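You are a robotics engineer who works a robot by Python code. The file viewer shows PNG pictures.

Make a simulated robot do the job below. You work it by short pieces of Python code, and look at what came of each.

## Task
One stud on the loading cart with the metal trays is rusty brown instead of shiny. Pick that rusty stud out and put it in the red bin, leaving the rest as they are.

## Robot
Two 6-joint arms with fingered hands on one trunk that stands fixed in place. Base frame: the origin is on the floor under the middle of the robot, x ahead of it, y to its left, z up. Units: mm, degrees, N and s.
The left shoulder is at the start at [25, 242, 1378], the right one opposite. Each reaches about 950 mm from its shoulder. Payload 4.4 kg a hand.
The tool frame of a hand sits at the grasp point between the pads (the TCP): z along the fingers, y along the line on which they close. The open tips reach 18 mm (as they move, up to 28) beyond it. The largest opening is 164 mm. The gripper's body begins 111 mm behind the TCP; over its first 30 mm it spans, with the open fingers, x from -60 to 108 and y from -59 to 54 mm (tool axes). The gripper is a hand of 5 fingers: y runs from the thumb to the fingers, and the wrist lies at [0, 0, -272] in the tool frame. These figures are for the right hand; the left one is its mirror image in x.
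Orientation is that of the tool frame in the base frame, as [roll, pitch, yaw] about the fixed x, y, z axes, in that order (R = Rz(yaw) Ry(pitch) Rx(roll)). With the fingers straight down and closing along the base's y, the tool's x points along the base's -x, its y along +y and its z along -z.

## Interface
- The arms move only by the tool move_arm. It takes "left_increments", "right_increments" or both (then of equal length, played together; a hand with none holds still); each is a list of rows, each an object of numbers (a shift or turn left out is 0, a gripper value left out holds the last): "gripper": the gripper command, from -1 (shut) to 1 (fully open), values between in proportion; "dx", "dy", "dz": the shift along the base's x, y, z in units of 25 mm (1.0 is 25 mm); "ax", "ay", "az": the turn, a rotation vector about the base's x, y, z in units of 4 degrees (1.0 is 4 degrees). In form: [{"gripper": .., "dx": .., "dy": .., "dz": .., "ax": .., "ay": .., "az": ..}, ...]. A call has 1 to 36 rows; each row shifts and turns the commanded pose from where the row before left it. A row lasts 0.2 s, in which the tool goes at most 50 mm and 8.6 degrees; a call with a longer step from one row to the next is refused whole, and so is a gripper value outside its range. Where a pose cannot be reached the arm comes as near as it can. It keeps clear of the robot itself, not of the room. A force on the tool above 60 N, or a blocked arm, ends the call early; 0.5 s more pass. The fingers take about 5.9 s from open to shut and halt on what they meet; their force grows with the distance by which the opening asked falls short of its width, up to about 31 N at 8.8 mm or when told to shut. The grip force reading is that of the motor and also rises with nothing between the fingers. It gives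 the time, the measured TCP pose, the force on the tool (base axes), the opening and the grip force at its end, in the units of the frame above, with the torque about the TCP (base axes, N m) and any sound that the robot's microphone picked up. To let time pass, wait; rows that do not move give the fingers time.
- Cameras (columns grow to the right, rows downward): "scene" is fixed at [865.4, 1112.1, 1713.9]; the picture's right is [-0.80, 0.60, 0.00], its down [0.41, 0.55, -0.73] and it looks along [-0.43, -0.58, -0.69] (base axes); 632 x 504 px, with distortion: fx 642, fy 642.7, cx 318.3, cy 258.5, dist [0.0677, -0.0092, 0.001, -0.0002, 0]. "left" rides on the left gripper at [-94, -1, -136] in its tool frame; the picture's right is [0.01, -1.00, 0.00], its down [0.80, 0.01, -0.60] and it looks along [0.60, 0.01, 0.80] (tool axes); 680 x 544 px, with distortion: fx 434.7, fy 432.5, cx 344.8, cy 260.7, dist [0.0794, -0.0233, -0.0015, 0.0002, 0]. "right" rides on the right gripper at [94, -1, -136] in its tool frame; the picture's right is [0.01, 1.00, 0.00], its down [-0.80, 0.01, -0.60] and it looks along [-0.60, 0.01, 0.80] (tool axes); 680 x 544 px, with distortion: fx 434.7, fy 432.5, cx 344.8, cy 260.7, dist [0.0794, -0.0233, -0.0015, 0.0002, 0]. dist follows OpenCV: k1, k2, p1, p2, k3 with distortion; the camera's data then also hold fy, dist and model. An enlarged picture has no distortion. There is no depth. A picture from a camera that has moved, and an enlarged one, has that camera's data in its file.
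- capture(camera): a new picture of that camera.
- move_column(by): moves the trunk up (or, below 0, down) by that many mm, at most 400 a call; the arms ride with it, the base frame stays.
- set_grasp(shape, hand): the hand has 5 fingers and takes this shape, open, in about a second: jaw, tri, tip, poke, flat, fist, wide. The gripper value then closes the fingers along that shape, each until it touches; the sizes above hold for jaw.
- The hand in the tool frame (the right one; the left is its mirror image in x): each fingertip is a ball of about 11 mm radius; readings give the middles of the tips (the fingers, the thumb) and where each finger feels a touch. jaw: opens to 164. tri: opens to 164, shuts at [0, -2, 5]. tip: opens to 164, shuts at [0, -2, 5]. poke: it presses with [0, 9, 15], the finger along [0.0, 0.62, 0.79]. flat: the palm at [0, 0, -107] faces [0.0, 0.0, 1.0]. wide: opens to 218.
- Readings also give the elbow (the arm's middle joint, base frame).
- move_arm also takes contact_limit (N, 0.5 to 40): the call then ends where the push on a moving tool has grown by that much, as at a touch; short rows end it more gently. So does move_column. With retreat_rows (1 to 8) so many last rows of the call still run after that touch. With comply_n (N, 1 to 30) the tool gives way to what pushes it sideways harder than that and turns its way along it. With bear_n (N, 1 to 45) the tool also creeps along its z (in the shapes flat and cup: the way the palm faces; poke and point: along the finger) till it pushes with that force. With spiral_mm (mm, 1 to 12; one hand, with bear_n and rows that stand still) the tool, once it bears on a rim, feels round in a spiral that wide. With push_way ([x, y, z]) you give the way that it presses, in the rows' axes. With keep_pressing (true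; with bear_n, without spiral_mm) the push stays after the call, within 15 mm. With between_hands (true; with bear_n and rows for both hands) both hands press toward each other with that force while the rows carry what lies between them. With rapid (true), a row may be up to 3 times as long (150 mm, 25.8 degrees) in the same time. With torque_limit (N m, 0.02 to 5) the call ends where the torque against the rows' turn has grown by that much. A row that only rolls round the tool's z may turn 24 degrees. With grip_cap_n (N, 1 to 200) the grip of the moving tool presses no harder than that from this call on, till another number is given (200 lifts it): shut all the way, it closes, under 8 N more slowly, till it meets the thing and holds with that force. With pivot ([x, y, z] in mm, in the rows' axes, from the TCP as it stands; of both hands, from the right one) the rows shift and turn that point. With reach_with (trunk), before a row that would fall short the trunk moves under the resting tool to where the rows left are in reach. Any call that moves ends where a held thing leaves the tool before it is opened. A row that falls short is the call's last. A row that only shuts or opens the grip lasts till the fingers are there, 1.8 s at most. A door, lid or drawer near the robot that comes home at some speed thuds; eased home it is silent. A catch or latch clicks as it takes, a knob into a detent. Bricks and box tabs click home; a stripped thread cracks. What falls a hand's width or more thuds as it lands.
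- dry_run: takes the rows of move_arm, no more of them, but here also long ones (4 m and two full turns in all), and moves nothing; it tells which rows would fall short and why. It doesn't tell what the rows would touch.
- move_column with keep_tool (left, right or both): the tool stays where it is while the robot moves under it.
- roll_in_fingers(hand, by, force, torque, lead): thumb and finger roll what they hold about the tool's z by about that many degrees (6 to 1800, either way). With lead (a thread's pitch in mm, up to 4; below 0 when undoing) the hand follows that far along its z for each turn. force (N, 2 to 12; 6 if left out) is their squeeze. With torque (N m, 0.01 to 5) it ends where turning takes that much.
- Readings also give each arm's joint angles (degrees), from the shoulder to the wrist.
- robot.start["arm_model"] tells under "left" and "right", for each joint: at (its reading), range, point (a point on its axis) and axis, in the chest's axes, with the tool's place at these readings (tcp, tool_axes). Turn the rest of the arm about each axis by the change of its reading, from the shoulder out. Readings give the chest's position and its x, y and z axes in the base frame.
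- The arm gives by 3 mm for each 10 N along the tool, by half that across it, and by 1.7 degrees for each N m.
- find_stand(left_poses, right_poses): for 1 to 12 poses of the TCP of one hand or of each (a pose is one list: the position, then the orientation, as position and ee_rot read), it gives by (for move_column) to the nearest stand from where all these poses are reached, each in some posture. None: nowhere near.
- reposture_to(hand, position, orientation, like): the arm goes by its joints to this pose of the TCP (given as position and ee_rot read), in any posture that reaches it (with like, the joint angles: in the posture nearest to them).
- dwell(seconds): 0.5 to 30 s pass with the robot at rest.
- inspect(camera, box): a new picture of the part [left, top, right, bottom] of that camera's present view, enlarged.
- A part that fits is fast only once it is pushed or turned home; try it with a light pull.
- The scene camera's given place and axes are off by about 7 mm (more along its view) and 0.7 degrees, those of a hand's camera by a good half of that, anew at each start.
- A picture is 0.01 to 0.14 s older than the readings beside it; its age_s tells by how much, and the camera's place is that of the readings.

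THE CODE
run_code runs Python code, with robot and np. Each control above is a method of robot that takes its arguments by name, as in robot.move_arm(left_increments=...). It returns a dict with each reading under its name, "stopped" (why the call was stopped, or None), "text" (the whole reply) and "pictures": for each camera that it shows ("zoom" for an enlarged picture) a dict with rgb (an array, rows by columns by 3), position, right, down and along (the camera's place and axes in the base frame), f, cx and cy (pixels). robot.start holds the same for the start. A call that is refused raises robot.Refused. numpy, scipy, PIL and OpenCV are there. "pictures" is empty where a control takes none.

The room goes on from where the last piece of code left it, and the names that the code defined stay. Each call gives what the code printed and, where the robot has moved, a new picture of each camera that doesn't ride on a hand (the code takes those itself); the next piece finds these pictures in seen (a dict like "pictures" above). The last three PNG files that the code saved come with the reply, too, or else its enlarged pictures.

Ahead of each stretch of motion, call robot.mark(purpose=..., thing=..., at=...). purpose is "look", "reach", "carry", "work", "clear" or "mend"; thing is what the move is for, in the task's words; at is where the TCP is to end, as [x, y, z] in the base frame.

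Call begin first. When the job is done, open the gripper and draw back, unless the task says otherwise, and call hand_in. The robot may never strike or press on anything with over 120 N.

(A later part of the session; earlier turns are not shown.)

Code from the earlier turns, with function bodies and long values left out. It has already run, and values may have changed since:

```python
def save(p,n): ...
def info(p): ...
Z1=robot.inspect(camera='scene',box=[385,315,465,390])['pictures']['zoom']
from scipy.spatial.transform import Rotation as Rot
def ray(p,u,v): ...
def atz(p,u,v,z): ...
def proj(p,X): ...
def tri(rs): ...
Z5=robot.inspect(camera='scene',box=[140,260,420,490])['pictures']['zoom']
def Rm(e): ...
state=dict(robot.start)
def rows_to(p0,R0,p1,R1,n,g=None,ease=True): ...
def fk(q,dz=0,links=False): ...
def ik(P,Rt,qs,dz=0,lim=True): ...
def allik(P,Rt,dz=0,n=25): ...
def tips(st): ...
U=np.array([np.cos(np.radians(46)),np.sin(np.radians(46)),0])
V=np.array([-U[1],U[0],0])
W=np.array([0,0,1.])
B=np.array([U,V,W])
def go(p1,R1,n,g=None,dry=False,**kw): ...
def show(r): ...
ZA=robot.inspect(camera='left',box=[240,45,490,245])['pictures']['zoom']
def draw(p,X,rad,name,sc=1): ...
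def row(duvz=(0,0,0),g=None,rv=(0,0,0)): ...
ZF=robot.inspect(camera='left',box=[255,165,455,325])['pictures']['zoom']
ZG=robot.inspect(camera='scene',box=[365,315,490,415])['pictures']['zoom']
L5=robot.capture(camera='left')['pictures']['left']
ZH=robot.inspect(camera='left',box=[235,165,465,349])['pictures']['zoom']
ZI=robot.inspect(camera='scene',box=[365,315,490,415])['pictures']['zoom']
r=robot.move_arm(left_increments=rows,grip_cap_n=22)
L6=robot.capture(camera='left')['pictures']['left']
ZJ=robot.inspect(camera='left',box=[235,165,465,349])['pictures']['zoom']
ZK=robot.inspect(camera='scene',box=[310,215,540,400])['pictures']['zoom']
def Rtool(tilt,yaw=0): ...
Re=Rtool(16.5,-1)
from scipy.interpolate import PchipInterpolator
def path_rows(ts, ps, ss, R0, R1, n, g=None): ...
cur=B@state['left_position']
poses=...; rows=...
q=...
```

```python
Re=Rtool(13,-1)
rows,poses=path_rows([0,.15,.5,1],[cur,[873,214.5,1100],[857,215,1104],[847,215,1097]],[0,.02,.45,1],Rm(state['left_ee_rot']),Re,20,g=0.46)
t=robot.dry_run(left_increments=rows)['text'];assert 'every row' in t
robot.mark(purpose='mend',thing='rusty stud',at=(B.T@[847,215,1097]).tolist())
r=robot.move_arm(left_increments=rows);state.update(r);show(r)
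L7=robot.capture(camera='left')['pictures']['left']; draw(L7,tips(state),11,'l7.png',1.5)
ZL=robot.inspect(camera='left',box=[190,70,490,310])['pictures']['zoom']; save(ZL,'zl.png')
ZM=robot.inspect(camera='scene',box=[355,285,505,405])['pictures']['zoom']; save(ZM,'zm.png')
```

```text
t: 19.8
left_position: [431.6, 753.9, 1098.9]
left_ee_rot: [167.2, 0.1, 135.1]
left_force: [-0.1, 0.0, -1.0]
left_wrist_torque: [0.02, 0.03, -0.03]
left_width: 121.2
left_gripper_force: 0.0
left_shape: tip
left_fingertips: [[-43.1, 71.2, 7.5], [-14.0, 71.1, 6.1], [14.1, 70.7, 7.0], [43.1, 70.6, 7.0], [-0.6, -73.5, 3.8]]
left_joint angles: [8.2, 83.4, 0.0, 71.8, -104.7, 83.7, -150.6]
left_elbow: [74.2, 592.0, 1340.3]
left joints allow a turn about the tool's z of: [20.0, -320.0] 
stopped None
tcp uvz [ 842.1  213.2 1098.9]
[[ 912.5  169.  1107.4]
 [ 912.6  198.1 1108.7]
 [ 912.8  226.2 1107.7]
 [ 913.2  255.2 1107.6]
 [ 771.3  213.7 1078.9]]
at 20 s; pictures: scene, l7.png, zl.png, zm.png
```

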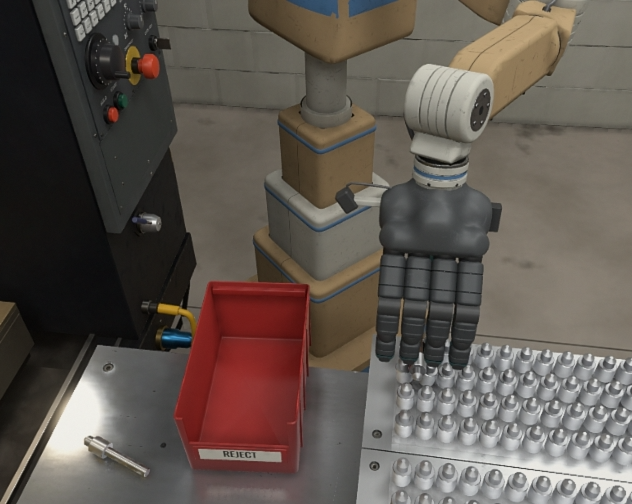

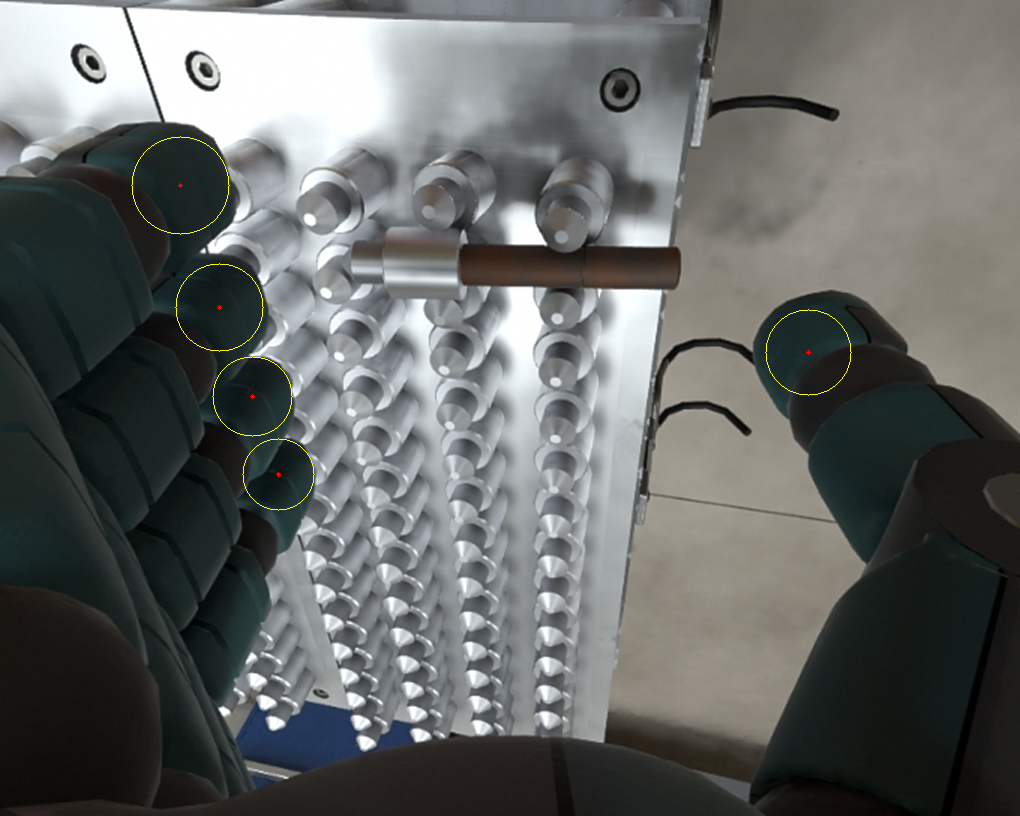

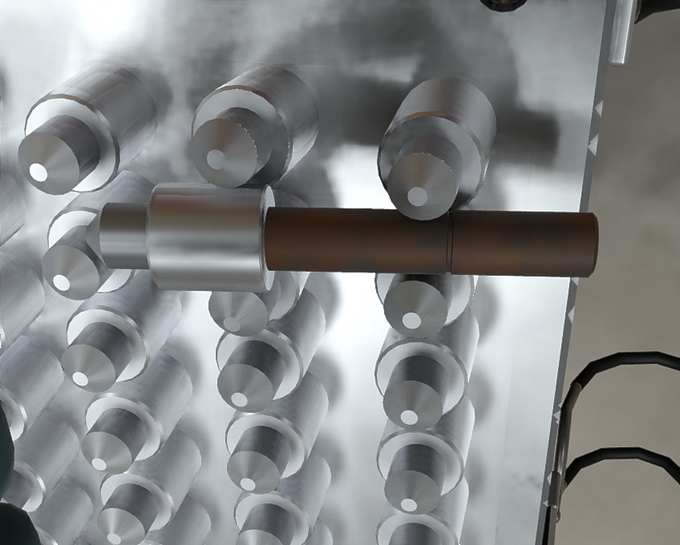

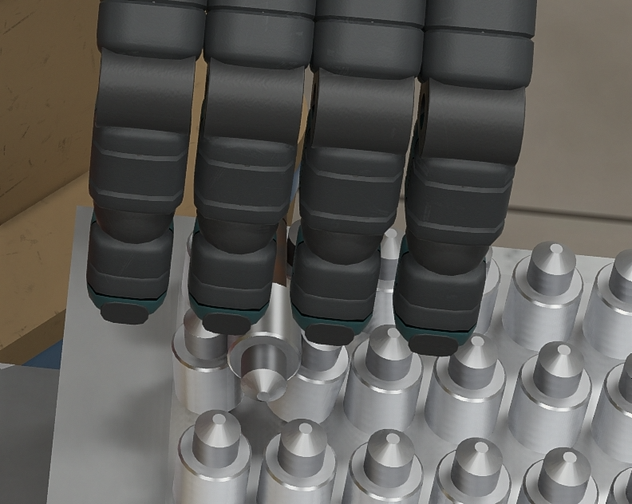

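```python
ZN=robot.inspect(camera='left',box=[195,110,345,230])['pictures']['zoom']; save(ZN,'zn.png')
ZO=robot.inspect(camera='scene',box=[385,345,465,409])['pictures']['zoom']; save(ZO,'zo.png')
pp={'tip':[(ZL,87,235),(ZM,264,397),(L6,352,141)],
'headfront':[(ZL,153,236),(ZM,264,358),(ZJ,344,22)],
'end':[(ZL,594,244),(ZJ,339,419)],
'r2c1':[(ZL,215,159),(ZJ,467,124)],
'r3c1':[(ZL,38,172),(ZM,219,421),(L6,386,112)],
'r3c2':[(ZL,62,282),(ZM,306,430)]}
for k,v in pp.items():
    c,e=tri([ray(*a) for a in v]);print(k,B@c,np.array(e))
    if len(v)==3:
        for j in (1,2):
            c,e=tri([ray(*v[0]),ray(*v[j])]);print('   ',B@c,np.array(e))
for k,q in dict(r1c1=(416,196),r1c2=(411,320),r1c3=(409,417),r2c1=(215,159),r2c2=(231,324),r2c3=(238,400),r3c1=(38,172),r3c2=(62,282),r3c3=(80,378)).items(): print(k,B@atz(ZL,*q,1051.5))
def atv(p,u,v,vv):
    o,d=ray(p,u,v);return o+d*(vv-o@V)/(d@V)
for vv in (213,214,215,216,217):
    print(vv,[B@atv(ZL,*q,vv) for q in [(87,235),(153,236),(268,238),(450,242),(594,244)]])
print(Rm(state['left_ee_rot']).inv().apply(L7['position']-np.array(state['left_position'])))
```

```text
tip [ 908.6  212.7 1053.2] [1.2 1.3 2.5]
    [ 909.   211.4 1053.4] [0.1 0.1]
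    [ 908.7  213.4 1053. ] [1.8 1.8]
headfront [ 894.1  212.6 1052.1] [1.5 1.5 2.8]
    [ 894.2  211.  1052.6] [0.1 0.1]
    [ 894.4  213.6 1051.2] [2. 2.]
end [ 803.4  215.5 1035.9] [2. 2.]
r2c1 [ 878.4  195.4 1051.5] [1.8 1.8]
r3c1 [ 918.4  199.9 1051.1] [0.9 1.5 2.3]
    [ 918.2  198.5 1051.8] [0.1 0.1]
    [ 918.9  200.9 1049.8] [1.4 1.4]
r3c2 [ 918.2  224.  1052. ] [0.1 0.1]
r1c1 [ 838.8  198.7 1051.5]
r1c2 [ 839.6  226.1 1051.5]
r1c3 [ 839.8  251.1 1051.5]
r2c1 [ 879.   193.7 1051.5]
r2c2 [ 879.6  231.2 1051.5]
r2c3 [ 880.   251.6 1051.5]
r3c1 [ 918.3  198.8 1051.5]
r3c2 [ 918.5  224.4 1051.5]
r3c3 [ 919.5  250.2 1051.5]
213 [array([ 910.7,  213. , 1050.3]), array([ 896.3,  213. , 1048.4]), array([ 871.5,  213. , 1045.2]), array([ 833.4,  213. , 1040.8]), array([ 804.2,  213. , 1036.8])]
214 [array([ 911.8,  214. , 1048.3]), array([ 897.2,  214. , 1046.4]), array([ 872.2,  214. , 1043.2]), array([ 833.7,  214. , 1038.7]), array([ 804.2,  214. , 1034.7])]
215 [array([ 913. ,  215. , 1046.4]), array([ 898.2,  215. , 1044.4]), array([ 872.9,  215. , 1041.2]), array([ 833.9,  215. , 1036.7]), array([ 804.1,  215. , 1032.6])]
216 [array([ 914.1,  216. , 1044.4]), array([ 899.2,  216. , 1042.5]), array([ 873.6,  216. , 1039.2]), array([ 834.2,  216. , 1034.6]), array([ 804.1,  216. , 1030.5])]
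217 [array([ 915.2,  217. , 1042.5]), array([ 900.1,  217. , 1040.5]), array([ 874.3,  217. , 1037.2]), array([ 834.5,  217. , 1032.6]), array([ 804. ,  217. , 1028.5])]
[ -93.    -2.2 -134.4]
at 20 s; pictures: zn.png, zo.png
```

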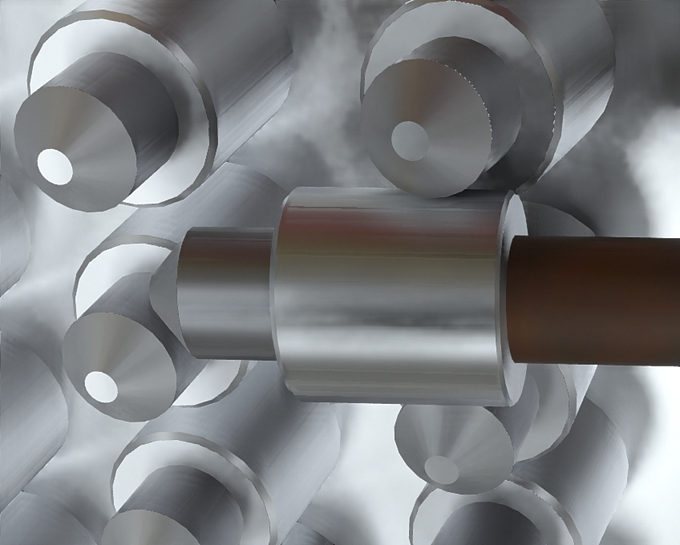

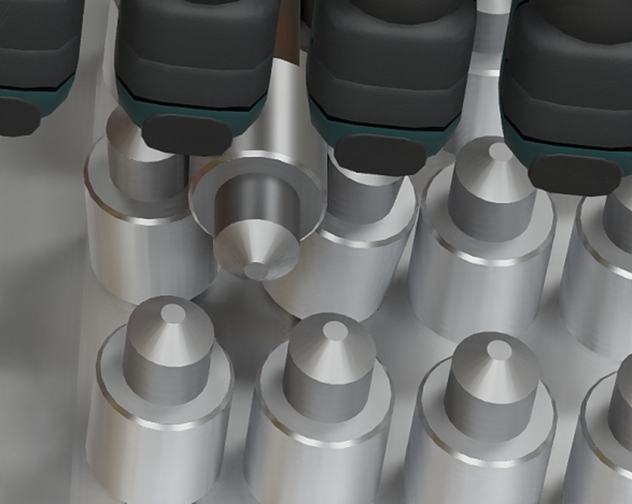

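```python
for z in (1092,1097,1102): print('nail mid',B@atz(ZO,284,145,z),'f2',B@atz(ZO,188,134,z),'f3',B@atz(ZO,380,155,z))
print('tip',B@atz(ZO,256,271,1053.4),'head front',B@atz(ZO,257,203,1052))
print('r3',B@atz(ZO,173,313,1051.5),B@atz(ZO,335,330,1051.5))
print('r1',B@atz(Z1,204,142,1051.5),B@atz(Z1,339,158,1051.5),'end0',B@atz(Z1,269,92,1034))
for i in range(3):
    rr=robot.capture(camera='left');print(rr['pictures']['left']['position'],[k for k in rr])
ZP=robot.inspect(camera='left',box=[340,90,620,314])['pictures']['zoom']; save(ZP,'zp.png')
```

```text
nail mid [ 913.7  211.3 1092. ] f2 [ 913.4  196.8 1092. ] f3 [ 913.7  225.8 1092. ]
nail mid [ 917.6  210.8 1097. ] f2 [ 917.4  196.4 1097. ] f3 [ 917.6  225.2 1097. ]
nail mid [ 921.5  210.3 1102. ] f2 [ 921.3  196.1 1102. ] f3 [ 921.6  224.6 1102. ]
tip [ 908.9  211.1 1053.4] head front [ 894.5  211.1 1052. ]
r3 [ 917.2  198.4 1051.5] [ 917.2  223.7 1051.5]
r1 [ 839.   198.3 1051.5] [ 839.7  224.7 1051.5] end0 [ 809.2  212.4 1034. ]
[ 474.8  665.8 1229.6] ['stopped', 'text', 'taken', 'pictures']
[ 474.8  665.8 1229.6] ['stopped', 'text', 'taken', 'pictures']
[ 474.8  665.8 1229.6] ['stopped', 'text', 'taken', 'pictures']
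at 20 s; pictures: zp.png
```

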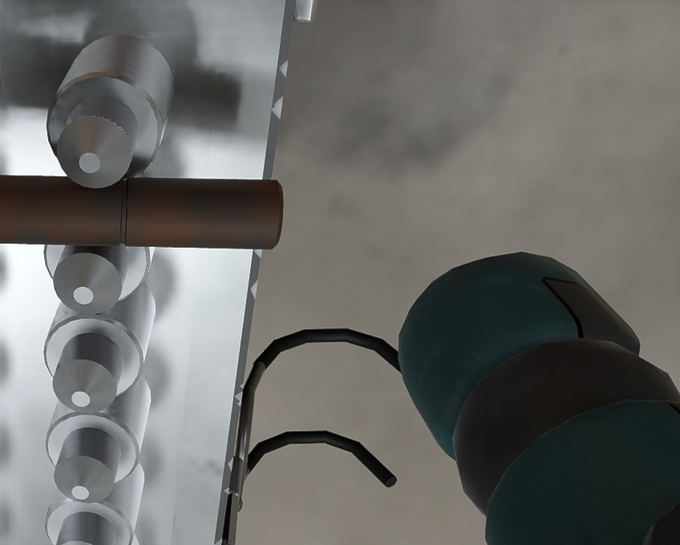

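```python
robot.mark(purpose='mend',thing='rusty stud',at=(B.T@[877,213.2,1072]).tolist())
rows=[row((6,0,-1)),row((10,0,-3)),row((10,0,-4)),row((6,0,-4)),row((2.5,0,-4))]+[row((0,0,-2))]*5
r=robot.move_arm(left_increments=rows,contact_limit=6);state.update(r);show(r)
L8=robot.capture(camera='left')['pictures']['left']
ZQ=robot.inspect(camera='left',box=[270,130,590,386])['pictures']['zoom']; save(ZQ,'zq.png')
ZR=robot.inspect(camera='scene',box=[355,315,505,435])['pictures']['zoom']; save(ZR,'zr.png')
```

```text
t: 22.9
left_position: [454.6, 780.3, 1072.5]
left_ee_rot: [167.5, 0.2, 135.0]
left_force: [-0.1, -0.2, 1.4]
left_wrist_torque: [-0.07, 0.07, 0.01]
left_width: 120.1
left_gripper_force: 0.0
left_shape: tip
left_fingertips: [[-43.1, 71.2, 7.5], [-14.0, 71.1, 6.1], [14.1, 70.7, 7.0], [43.1, 70.6, 7.0], [0.3, -74.4, 3.5]]
left_touch: [-, -, -, -, [-1.1, -73.5, 15.5]]
left_joint angles: [19.2, 74.9, 0.0, 59.3, -115.5, 86.3, -159.2]
left_elbow: [121.6, 577.1, 1304.7]
left joints allow a turn about the tool's z of: [10.0, -330.0] 
stopped None
tcp uvz [ 877.1  215.  1072.5]
[[ 947.5  170.7 1080.7]
 [ 947.6  199.8 1082. ]
 [ 947.9  227.9 1080.9]
 [ 948.3  256.9 1080.8]
 [ 805.2  216.5 1053. ]]
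at 23 s; pictures: scene, zq.png, zr.png
```

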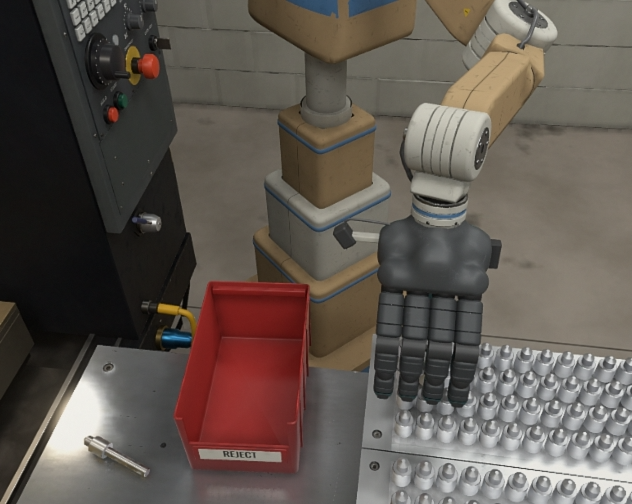

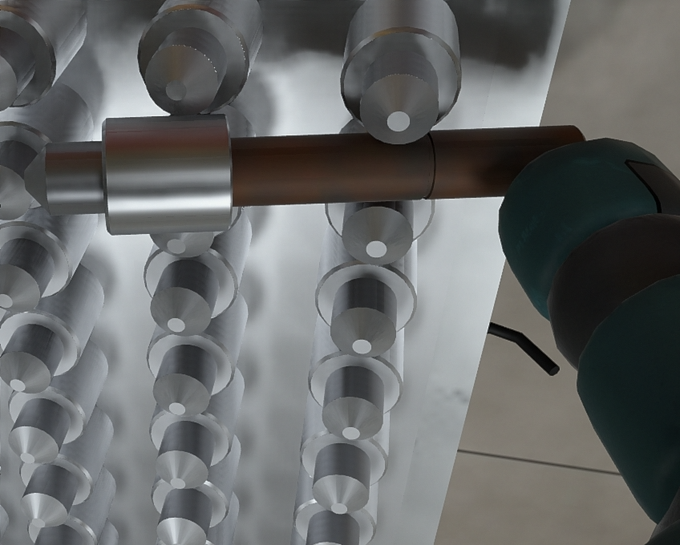

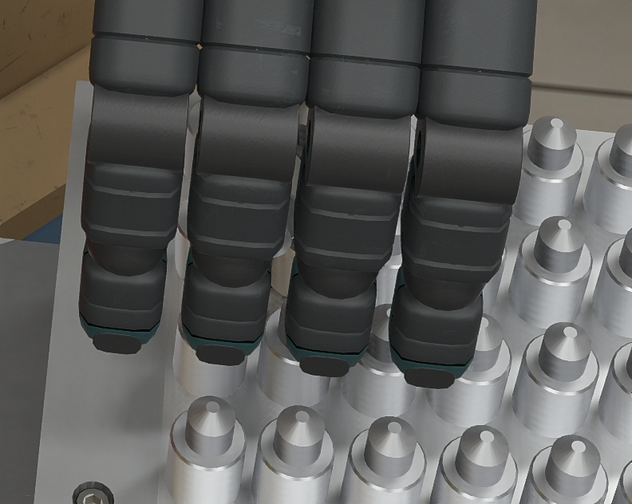

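```python
for k,q in dict(r1c1=(398,121),r1c2=(376,248),r1c3=(361,346),r2c1=(175,90),r2c2=(176,245),r2c3=(176,325)).items(): print(k,B@atz(ZQ,*q,1051.5))
for vv in (212,213,214):
    print(vv,[B@atv(ZQ,*q,vv) for q in [(27,179),(106,176),(232,171),(432,165),(582,160)]])
```

```text
r1c1 [ 837.2  200.2 1051.5]
r1c2 [ 838.1  227.8 1051.5]
r1c3 [ 838.5  253.2 1051.5]
r2c1 [ 877.8  197.3 1051.5]
r2c2 [ 878.3  232.1 1051.5]
r2c3 [ 878.7  253.5 1051.5]
212 [array([ 904.2,  212. , 1063.4]), array([ 889.7,  212. , 1059.8]), array([ 866.5,  212. , 1053.8]), array([ 829.6,  212. , 1045.1]), array([ 802. ,  212. , 1038.4])]
213 [array([ 904.9,  213. , 1061.8]), array([ 890.2,  213. , 1058.1]), array([ 866.8,  213. , 1052.1]), array([ 829.5,  213. , 1043.3]), array([ 801.6,  213. , 1036.5])]
214 [array([ 905.6,  214. , 1060.2]), array([ 890.7,  214. , 1056.5]), array([ 867. ,  214. , 1050.4]), array([ 829.3,  214. , 1041.5]), array([ 801.1,  214. , 1034.7])]
at 23 s; pictures: none, as the robot has not moved
```

```python
robot.mark(purpose='mend',thing='rusty stud',at=(B.T@[877,214.5,1066.5]).tolist())
rows=[row((0,-0.2,-2))]*3
r=robot.move_arm(left_increments=rows,contact_limit=6);state.update(r);show(r)
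ZS=robot.inspect(camera='left',box=[250,130,590,402])['pictures']['zoom']; save(ZS,'zs.png')
```

```text
t: 24.0
left_position: [454.7, 779.4, 1067.3]
left_ee_rot: [167.5, 0.2, 135.0]
left_force: [-0.2, -0.5, 1.7]
left_wrist_torque: [-0.07, 0.12, -0.01]
left_width: 120.5
left_gripper_force: 0.0
left_shape: tip
left_fingertips: [[-43.1, 71.2, 7.5], [-14.0, 71.1, 6.1], [14.1, 70.7, 7.0], [43.1, 70.6, 7.0], [-0.4, -74.8, 3.1]]
left_touch: [-, -, -, -, [-1.3, -72.4, 16.1]]
left_joint angles: [19.4, 74.2, 0.0, 58.8, -116.2, 86.0, -159.6]
left_elbow: [120.3, 577.4, 1304.5]
left joints allow a turn about the tool's z of: [10.0, -330.0] 
stopped None
tcp uvz [ 876.5  214.3 1067.3]
[[ 946.9  170.  1075.5]
 [ 947.   199.1 1076.8]
 [ 947.3  227.2 1075.7]
 [ 947.7  256.2 1075.6]
 [ 804.2  215.1 1048.1]]
at 24 s; pictures: scene, zs.png
```

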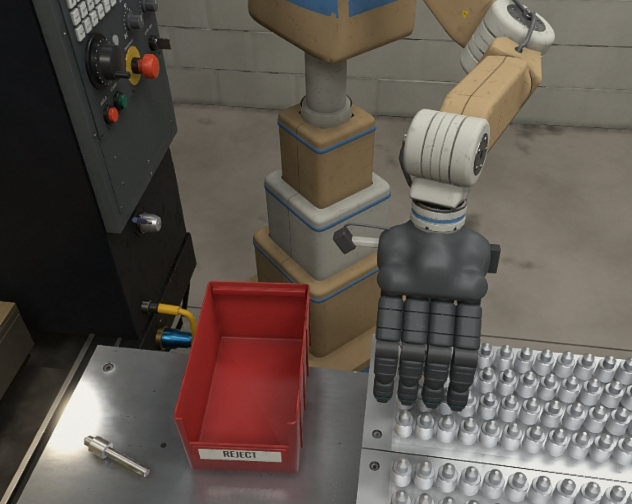

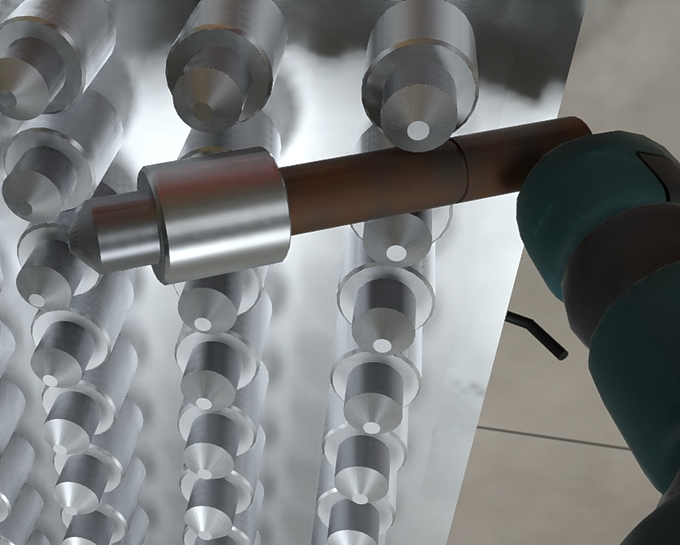

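```python
for k,q in dict(r1c1=(417,130),r1c2=(396,253),r1c3=(382,346),r2c1=(202,112),r2c3=(202,325),r3c1=(7,100),r3c2=(23,210)).items(): print(k,B@atz(ZS,*q,1051.5))
for vv in (212,214,216,218):
    print(vv,[B@atv(ZS,*q,vv) for q in [(72,239),(153,225),(279,203),(457,171),(583,147)]])
ZT=robot.inspect(camera='left',box=[270,165,430,293])['pictures']['zoom']; save(ZT,'zt.png')
ZU=robot.inspect(camera='scene',box=[385,330,465,394])['pictures']['zoom']; save(ZU,'zu.png')
```

```text
r1c1 [ 838.5  198.8 1051.5]
r1c2 [ 839.3  226.5 1051.5]
r1c3 [ 839.7  251.5 1051.5]
r2c1 [ 878.5  198.4 1051.5]
r2c3 [ 879.8  251.9 1051.5]
r3c1 [ 918.3  199.  1051.5]
r3c2 [ 918.9  225.2 1051.5]
212 [array([ 897.1,  212. , 1077.9]), array([ 883.8,  212. , 1071. ]), array([ 862.2,  212. , 1059.6]), array([ 829.4,  212. , 1042. ]), array([ 804.3,  212. , 1028. ])]
214 [array([ 898.2,  214. , 1075.2]), array([ 884.7,  214. , 1068.1]), array([ 862.6,  214. , 1056.5]), array([ 829.1,  214. , 1038.6]), array([ 803.4,  214. , 1024.2])]
216 [array([ 899.4,  216. , 1072.5]), array([ 885.5,  216. , 1065.3]), array([ 863. ,  216. , 1053.4]), array([ 828.7,  216. , 1035.1]), array([ 802.5,  216. , 1020.4])]
218 [array([ 900.5,  218. , 1069.8]), array([ 886.4,  218. , 1062.5]), array([ 863.4,  218. , 1050.3]), array([ 828.4,  218. , 1031.6]), array([ 801.6,  218. , 1016.6])]
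at 24 s; pictures: zt.png, zu.png
```

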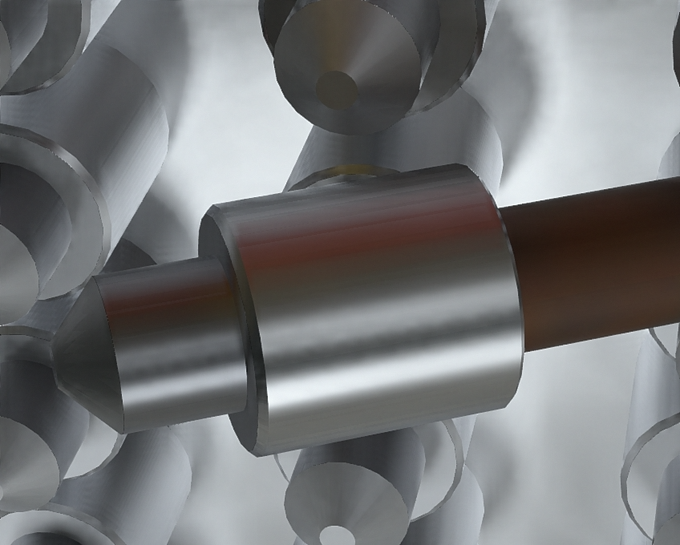

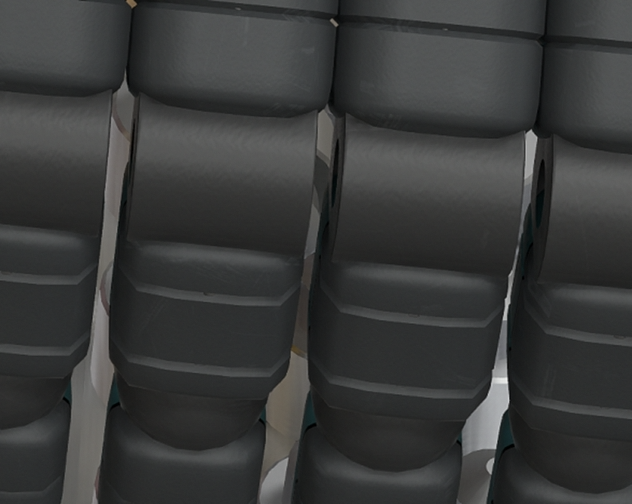

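```python
robot.mark(purpose='mend',thing='rusty stud',at=(B.T@[853,213.5,1076]).tolist())
rows=[row((0,0,1.2))]*5+[row((0,0,2)),row((-3,-0.2,1.5)),row((-7,-0.2,0)),row((-8,-0.2,0)),row((-5,0,0))]
r=robot.move_arm(left_increments=rows);state.update(r);show(r)
L9=robot.capture(camera='left')['pictures']['left']; draw(L9,tips(state),11,'l9.png',1.5)
ZV=robot.inspect(camera='left',box=[150,90,560,418])['pictures']['zoom']; save(ZV,'zv.png')
ZW=robot.inspect(camera='scene',box=[370,330,480,418])['pictures']['zoom']; save(ZW,'zw.png')
```

```text
t: 26.4
left_position: [439.9, 762.9, 1076.4]
left_ee_rot: [166.9, 0.1, 135.0]
left_force: [1.0, 0.3, -0.4]
left_wrist_torque: [0.0, 0.0, 0.02]
left_width: 121.1
left_gripper_force: 0.1
left_shape: tip
left_fingertips: [[-43.1, 71.2, 7.5], [-14.0, 71.1, 6.1], [14.1, 70.7, 7.0], [43.1, 70.6, 7.0], [0.0, -73.9, 3.5]]
left_joint angles: [11.4, 79.0, 0.0, 68.1, -109.6, 84.0, -153.1]
left_elbow: [89.2, 585.5, 1320.8]
left joints allow a turn about the tool's z of: [10.0, -320.0] 
stopped None
tcp uvz [ 854.4  213.5 1076.4]
[[ 924.6  169.2 1085.3]
 [ 924.7  198.3 1086.6]
 [ 925.   226.4 1085.6]
 [ 925.5  255.4 1085.5]
 [ 783.2  214.7 1056.2]]
at 26 s; pictures: scene, l9.png, zv.png, zw.png
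```

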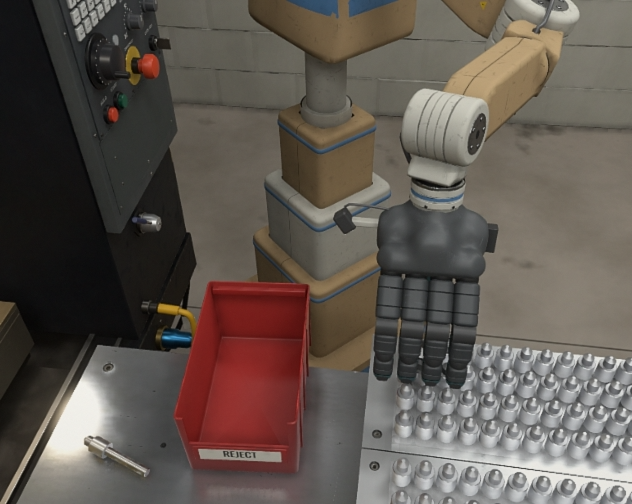

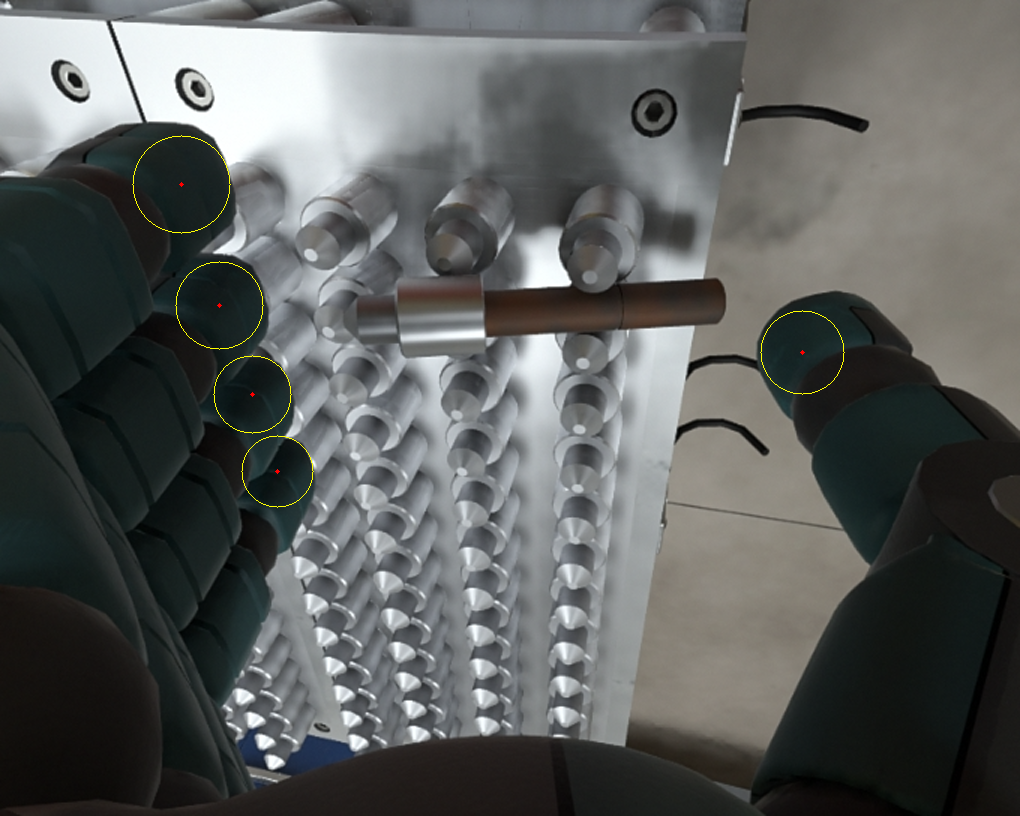

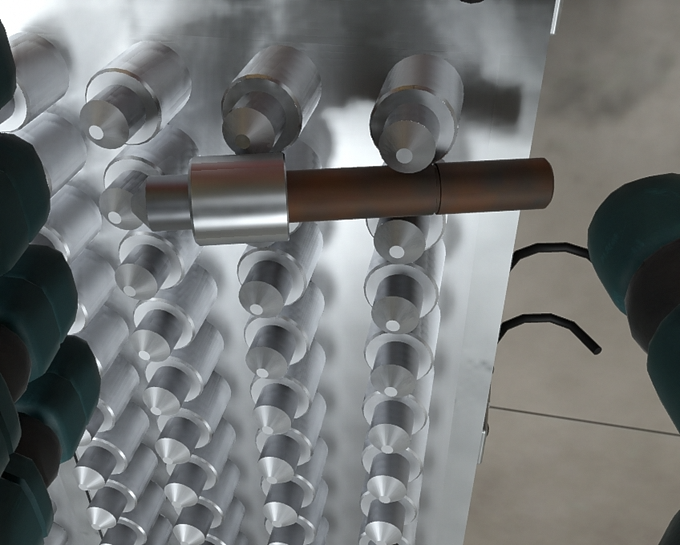

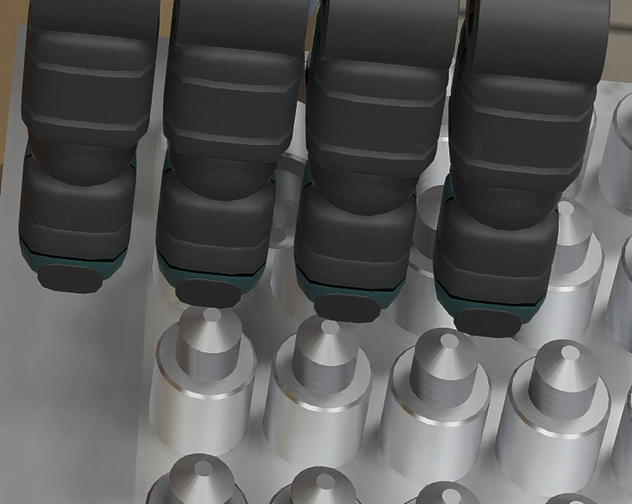

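```python
for k,q in dict(r1c1=(404,156),r1c2=(397,252),r1c3=(393,326),r2c1=(241,143),r2c3=(254,310),r3c1=(96,132),r3c2=(114,218)).items(): print(k,B@atz(ZV,*q,1051.5))
for vv in (211.5,212.5,213.5):
    print(vv,[B@atv(ZV,*q,vv) for q in [(131,204),(194,201),(287,196),(436,189),(549,183)]])
print('nail mid',B@atz(ZW,276,300,1075),'r3',B@atz(ZW,211,314,1051.5),B@atz(ZW,329,327,1051.5))
print(Rm(state['left_ee_rot']).inv().apply(L9['position']-np.array(state['left_position'])))
```

```text
r1c1 [ 838.4  200.3 1051.5]
r1c2 [ 839.2  228.1 1051.5]
r1c3 [ 839.5  253.4 1051.5]
r2c1 [ 879.3  200.2 1051.5]
r2c3 [ 880.7  253.8 1051.5]
r3c1 [ 919.1  200.2 1051.5]
r3c2 [ 919.6  226.5 1051.5]
211.5 [array([ 904.3,  211.5, 1066.8]), array([ 889.2,  211.5, 1062.6]), array([ 866.8,  211.5, 1056.1]), array([ 830.6,  211.5, 1046. ]), array([ 802.9,  211.5, 1038. ])]
212.5 [array([ 905.2,  212.5, 1065.3]), array([ 889.9,  212.5, 1061. ]), array([ 867.3,  212.5, 1054.4]), array([ 830.7,  212.5, 1044.2]), array([ 802.8,  212.5, 1036.1])]
213.5 [array([ 906.1,  213.5, 1063.7]), array([ 890.7,  213.5, 1059.4]), array([ 867.9,  213.5, 1052.7]), array([ 830.8,  213.5, 1042.4]), array([ 802.6,  213.5, 1034.2])]
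nail mid [ 929.2  209.9 1075. ] r3 [ 917.3  198.2 1051.5] [ 917.4  223.5 1051.5]
[ -93.6   -2.2 -136.6]
at 26 s; pictures: none, as the robot has not moved
```

```python
robot.mark(purpose='reach',thing='rusty stud',at=(B.T@[851,214,1051]).tolist())
ws=np.array([2,4,4.5,4.5,4,3,2,1.5]);ws=ws/ws.sum()
rows=[row(np.array([-2.8,0.4,-25.3])*w,rv=np.array([0,-6,0.4])*w) for w in ws]
r=robot.move_arm(left_increments=rows,contact_limit=3);state.update(r);show(r)
L10=robot.capture(camera='left')['pictures']['left']; draw(L10,tips(state),11,'l10.png',1.5)
ZX=robot.inspect(camera='left',box=[130,90,580,450])['pictures']['zoom']; save(ZX,'zx.png')
ZY=robot.inspect(camera='scene',box=[370,330,480,418])['pictures']['zoom']; save(ZY,'zy.png')
```

```text
t: 28.6
left_position: [435.4, 761.0, 1051.4]
left_ee_rot: [161.2, 0.0, 135.1]
left_force: [-0.8, -0.2, -0.5]
left_wrist_torque: [0.02, -0.02, -0.03]
left_width: 121.1
left_gripper_force: 0.0
left_shape: tip
left_fingertips: [[-43.1, 71.2, 7.5], [-14.0, 71.1, 6.1], [14.1, 70.7, 7.0], [43.1, 70.6, 7.0], [0.0, -73.9, 3.5]]
left_joint angles: [1.8, 80.9, 0.0, 75.9, -109.5, 73.2, -146.7]
left_elbow: [59.7, 590.2, 1323.5]
left joints allow a turn about the tool's z of: [20.0, -320.0] 
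stopped None
tcp uvz [ 849.9  215.4 1051.4]
[[ 919.   171.2 1067.2]
 [ 918.9  200.3 1068.5]
 [ 919.3  228.4 1067.6]
 [ 919.6  257.4 1067.5]
 [ 781.1  216.5 1024.3]]
at 29 s; pictures: scene, l10.png, zx.png, zy.png
```

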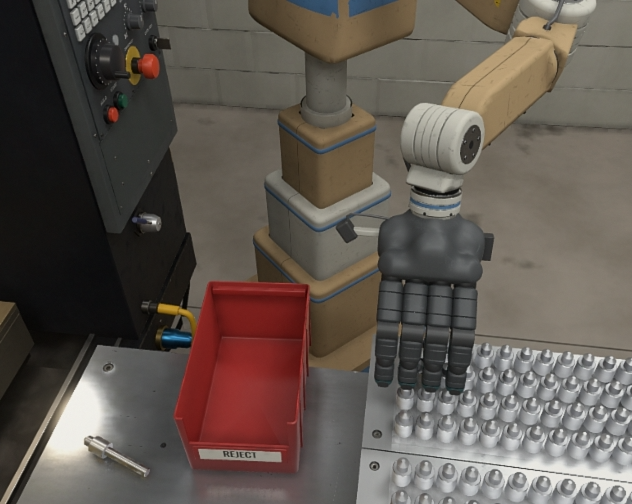

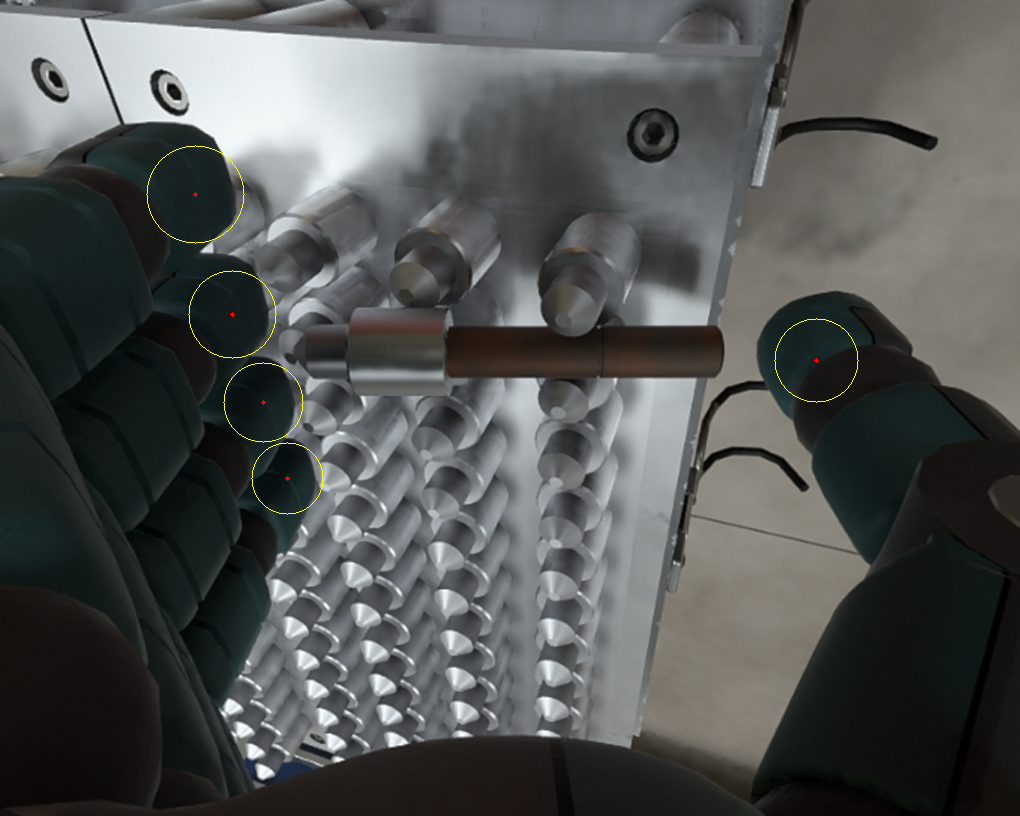

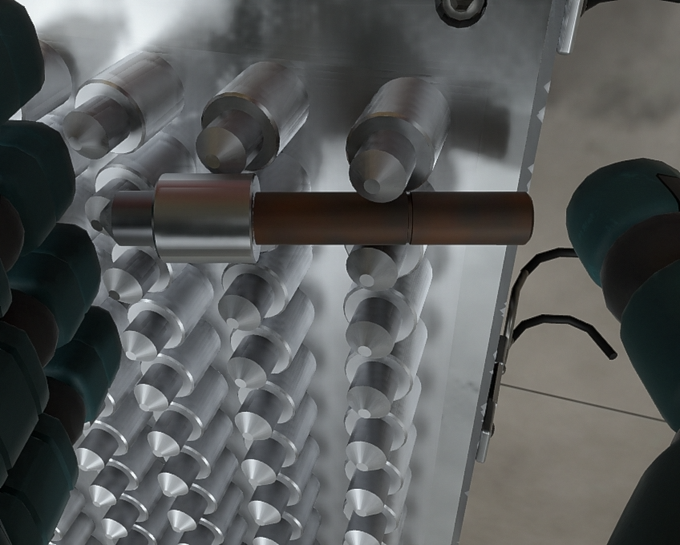

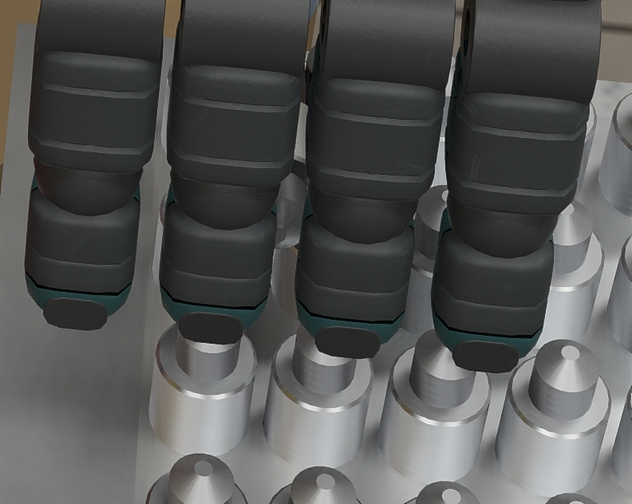

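```python
print('nail mid',B@atz(ZY,278,335,1057))
robot.mark(purpose='reach',thing='rusty stud',at=list(map(float,state['left_position'])))
r=robot.move_arm(left_increments=[dict(gripper=-1.)],grip_cap_n=15);state.update(r);show(r)
ZX2=robot.inspect(camera='left',box=[130,90,580,450])['pictures']['zoom']; save(ZX2,'zx2.png')
ZY2=robot.inspect(camera='scene',box=[370,330,480,418])['pictures']['zoom']; save(ZY2,'zy2.png')
```

```text
nail mid [ 924.9  212.1 1057. ]
t: 31.6
left_position: [436.2, 762.0, 1051.2]
left_ee_rot: [161.3, 0.0, 135.1]
left_force: [0.7, -1.0, 0.3]
left_mean force: [0.09, -0.3, -0.1]
left_wrist_torque: [-0.03, 0.0, 0.04]
left_width: 88.9
left_gripper_force: 15.0
left_shape: tip
left_fingertips: [[-42.7, 54.0, 5.9], [-13.7, 53.9, 6.2], [13.6, 53.4, 6.1], [43.4, 54.2, 6.4], [0.2, -60.9, 3.7]]
left_touch: [-, [-7.0, 50.5, 5.6], [6.9, 51.0, 6.2], -, [-0.4, -50.0, 3.1]]
left_joint angles: [1.8, 80.8, 0.0, 75.8, -109.5, 73.2, -146.7]
left_elbow: [56.2, 587.5, 1321.9]
left joints allow a turn about the tool's z of: [20.0, -320.0] 
stopped None
tcp uvz [ 851.1  215.6 1051.2]
[[ 903.5  172.  1062.9]
 [ 904.   201.  1062.6]
 [ 903.9  228.3 1062.5]
 [ 905.2  258.1 1062.5]
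 [ 794.7  216.6 1028.2]]
at 32 s; pictures: scene, zx2.png, zy2.png
```

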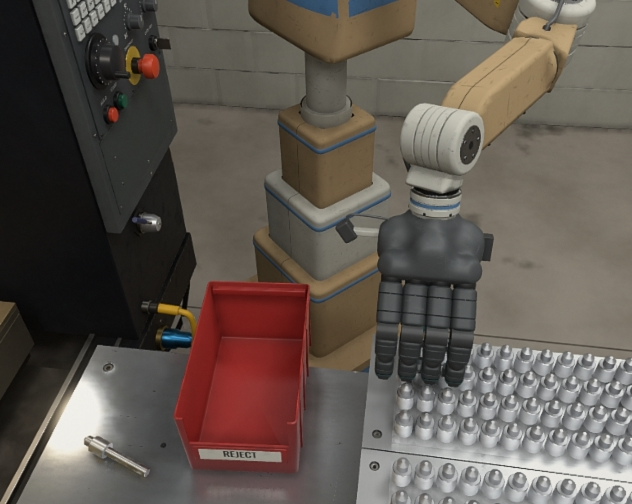

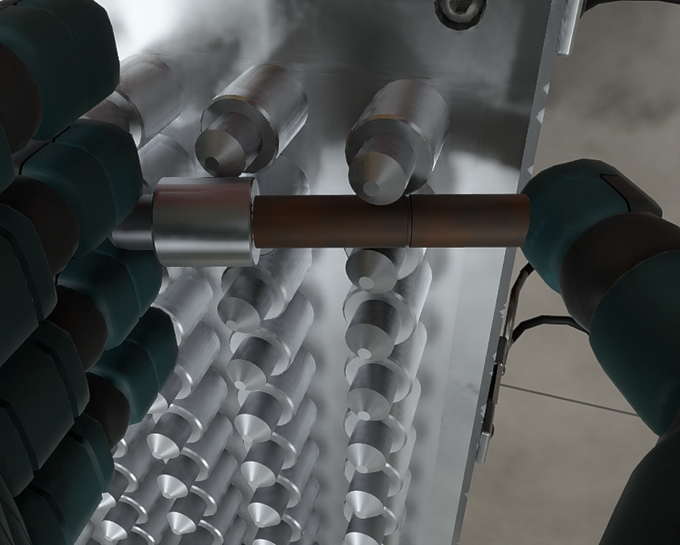

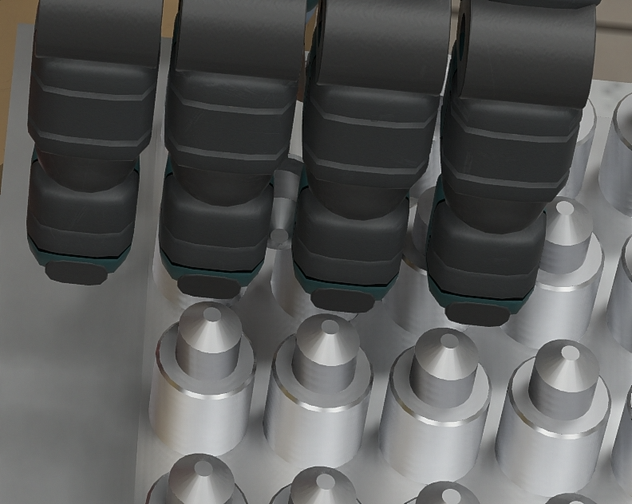

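```python
robot.mark(purpose='carry',thing='rusty stud',at=(B.T@[851,215,1098]).tolist())
rows=[row((0,0,d)) for d in (2,4,6,8,10,10,7)]
r=robot.move_arm(left_increments=rows);state.update(r);show(r)
L11=robot.capture(camera='left')['pictures']['left']; save(L11,'l11.png')
ZX3=robot.inspect(camera='left',box=[130,90,580,450])['pictures']['zoom']; save(ZX3,'zx3.png')
ZY3=robot.inspect(camera='scene',box=[150,250,450,490])['pictures']['zoom']; save(ZY3,'zy3.png')
```

```text
t: 33.3
left_position: [437.2, 761.9, 1097.6]
left_ee_rot: [161.2, 0.0, 135.1]
left_force: [1.5, -0.3, -0.5]
left_wrist_torque: [-0.02, -0.01, -0.01]
left_width: 88.7
left_gripper_force: 15.1
left_shape: tip
left_fingertips: [[-42.7, 54.0, 5.9], [-13.7, 53.9, 6.2], [13.6, 53.4, 6.1], [43.4, 54.2, 6.4], [0.2, -60.9, 3.7]]
left_touch: [-, [-7.4, 50.4, 6.4], [6.5, 49.3, 6.7], -, [0.5, -50.7, 3.3]]
left_joint angles: [2.2, 86.4, 0.0, 76.7, -104.3, 75.0, -146.2]
left_elbow: [56.2, 596.0, 1356.3]
left joints allow a turn about the tool's z of: [20.0, -310.0] 
stopped None
tcp uvz [ 851.8  214.8 1097.6]
[[ 904.1  171.2 1109.4]
 [ 904.6  200.2 1109.1]
 [ 904.5  227.5 1109. ]
 [ 905.8  257.3 1109. ]
 [ 795.3  215.9 1074.5]]
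at 33 s; pictures: scene, l11.png, zx3.png, zy3.png
```

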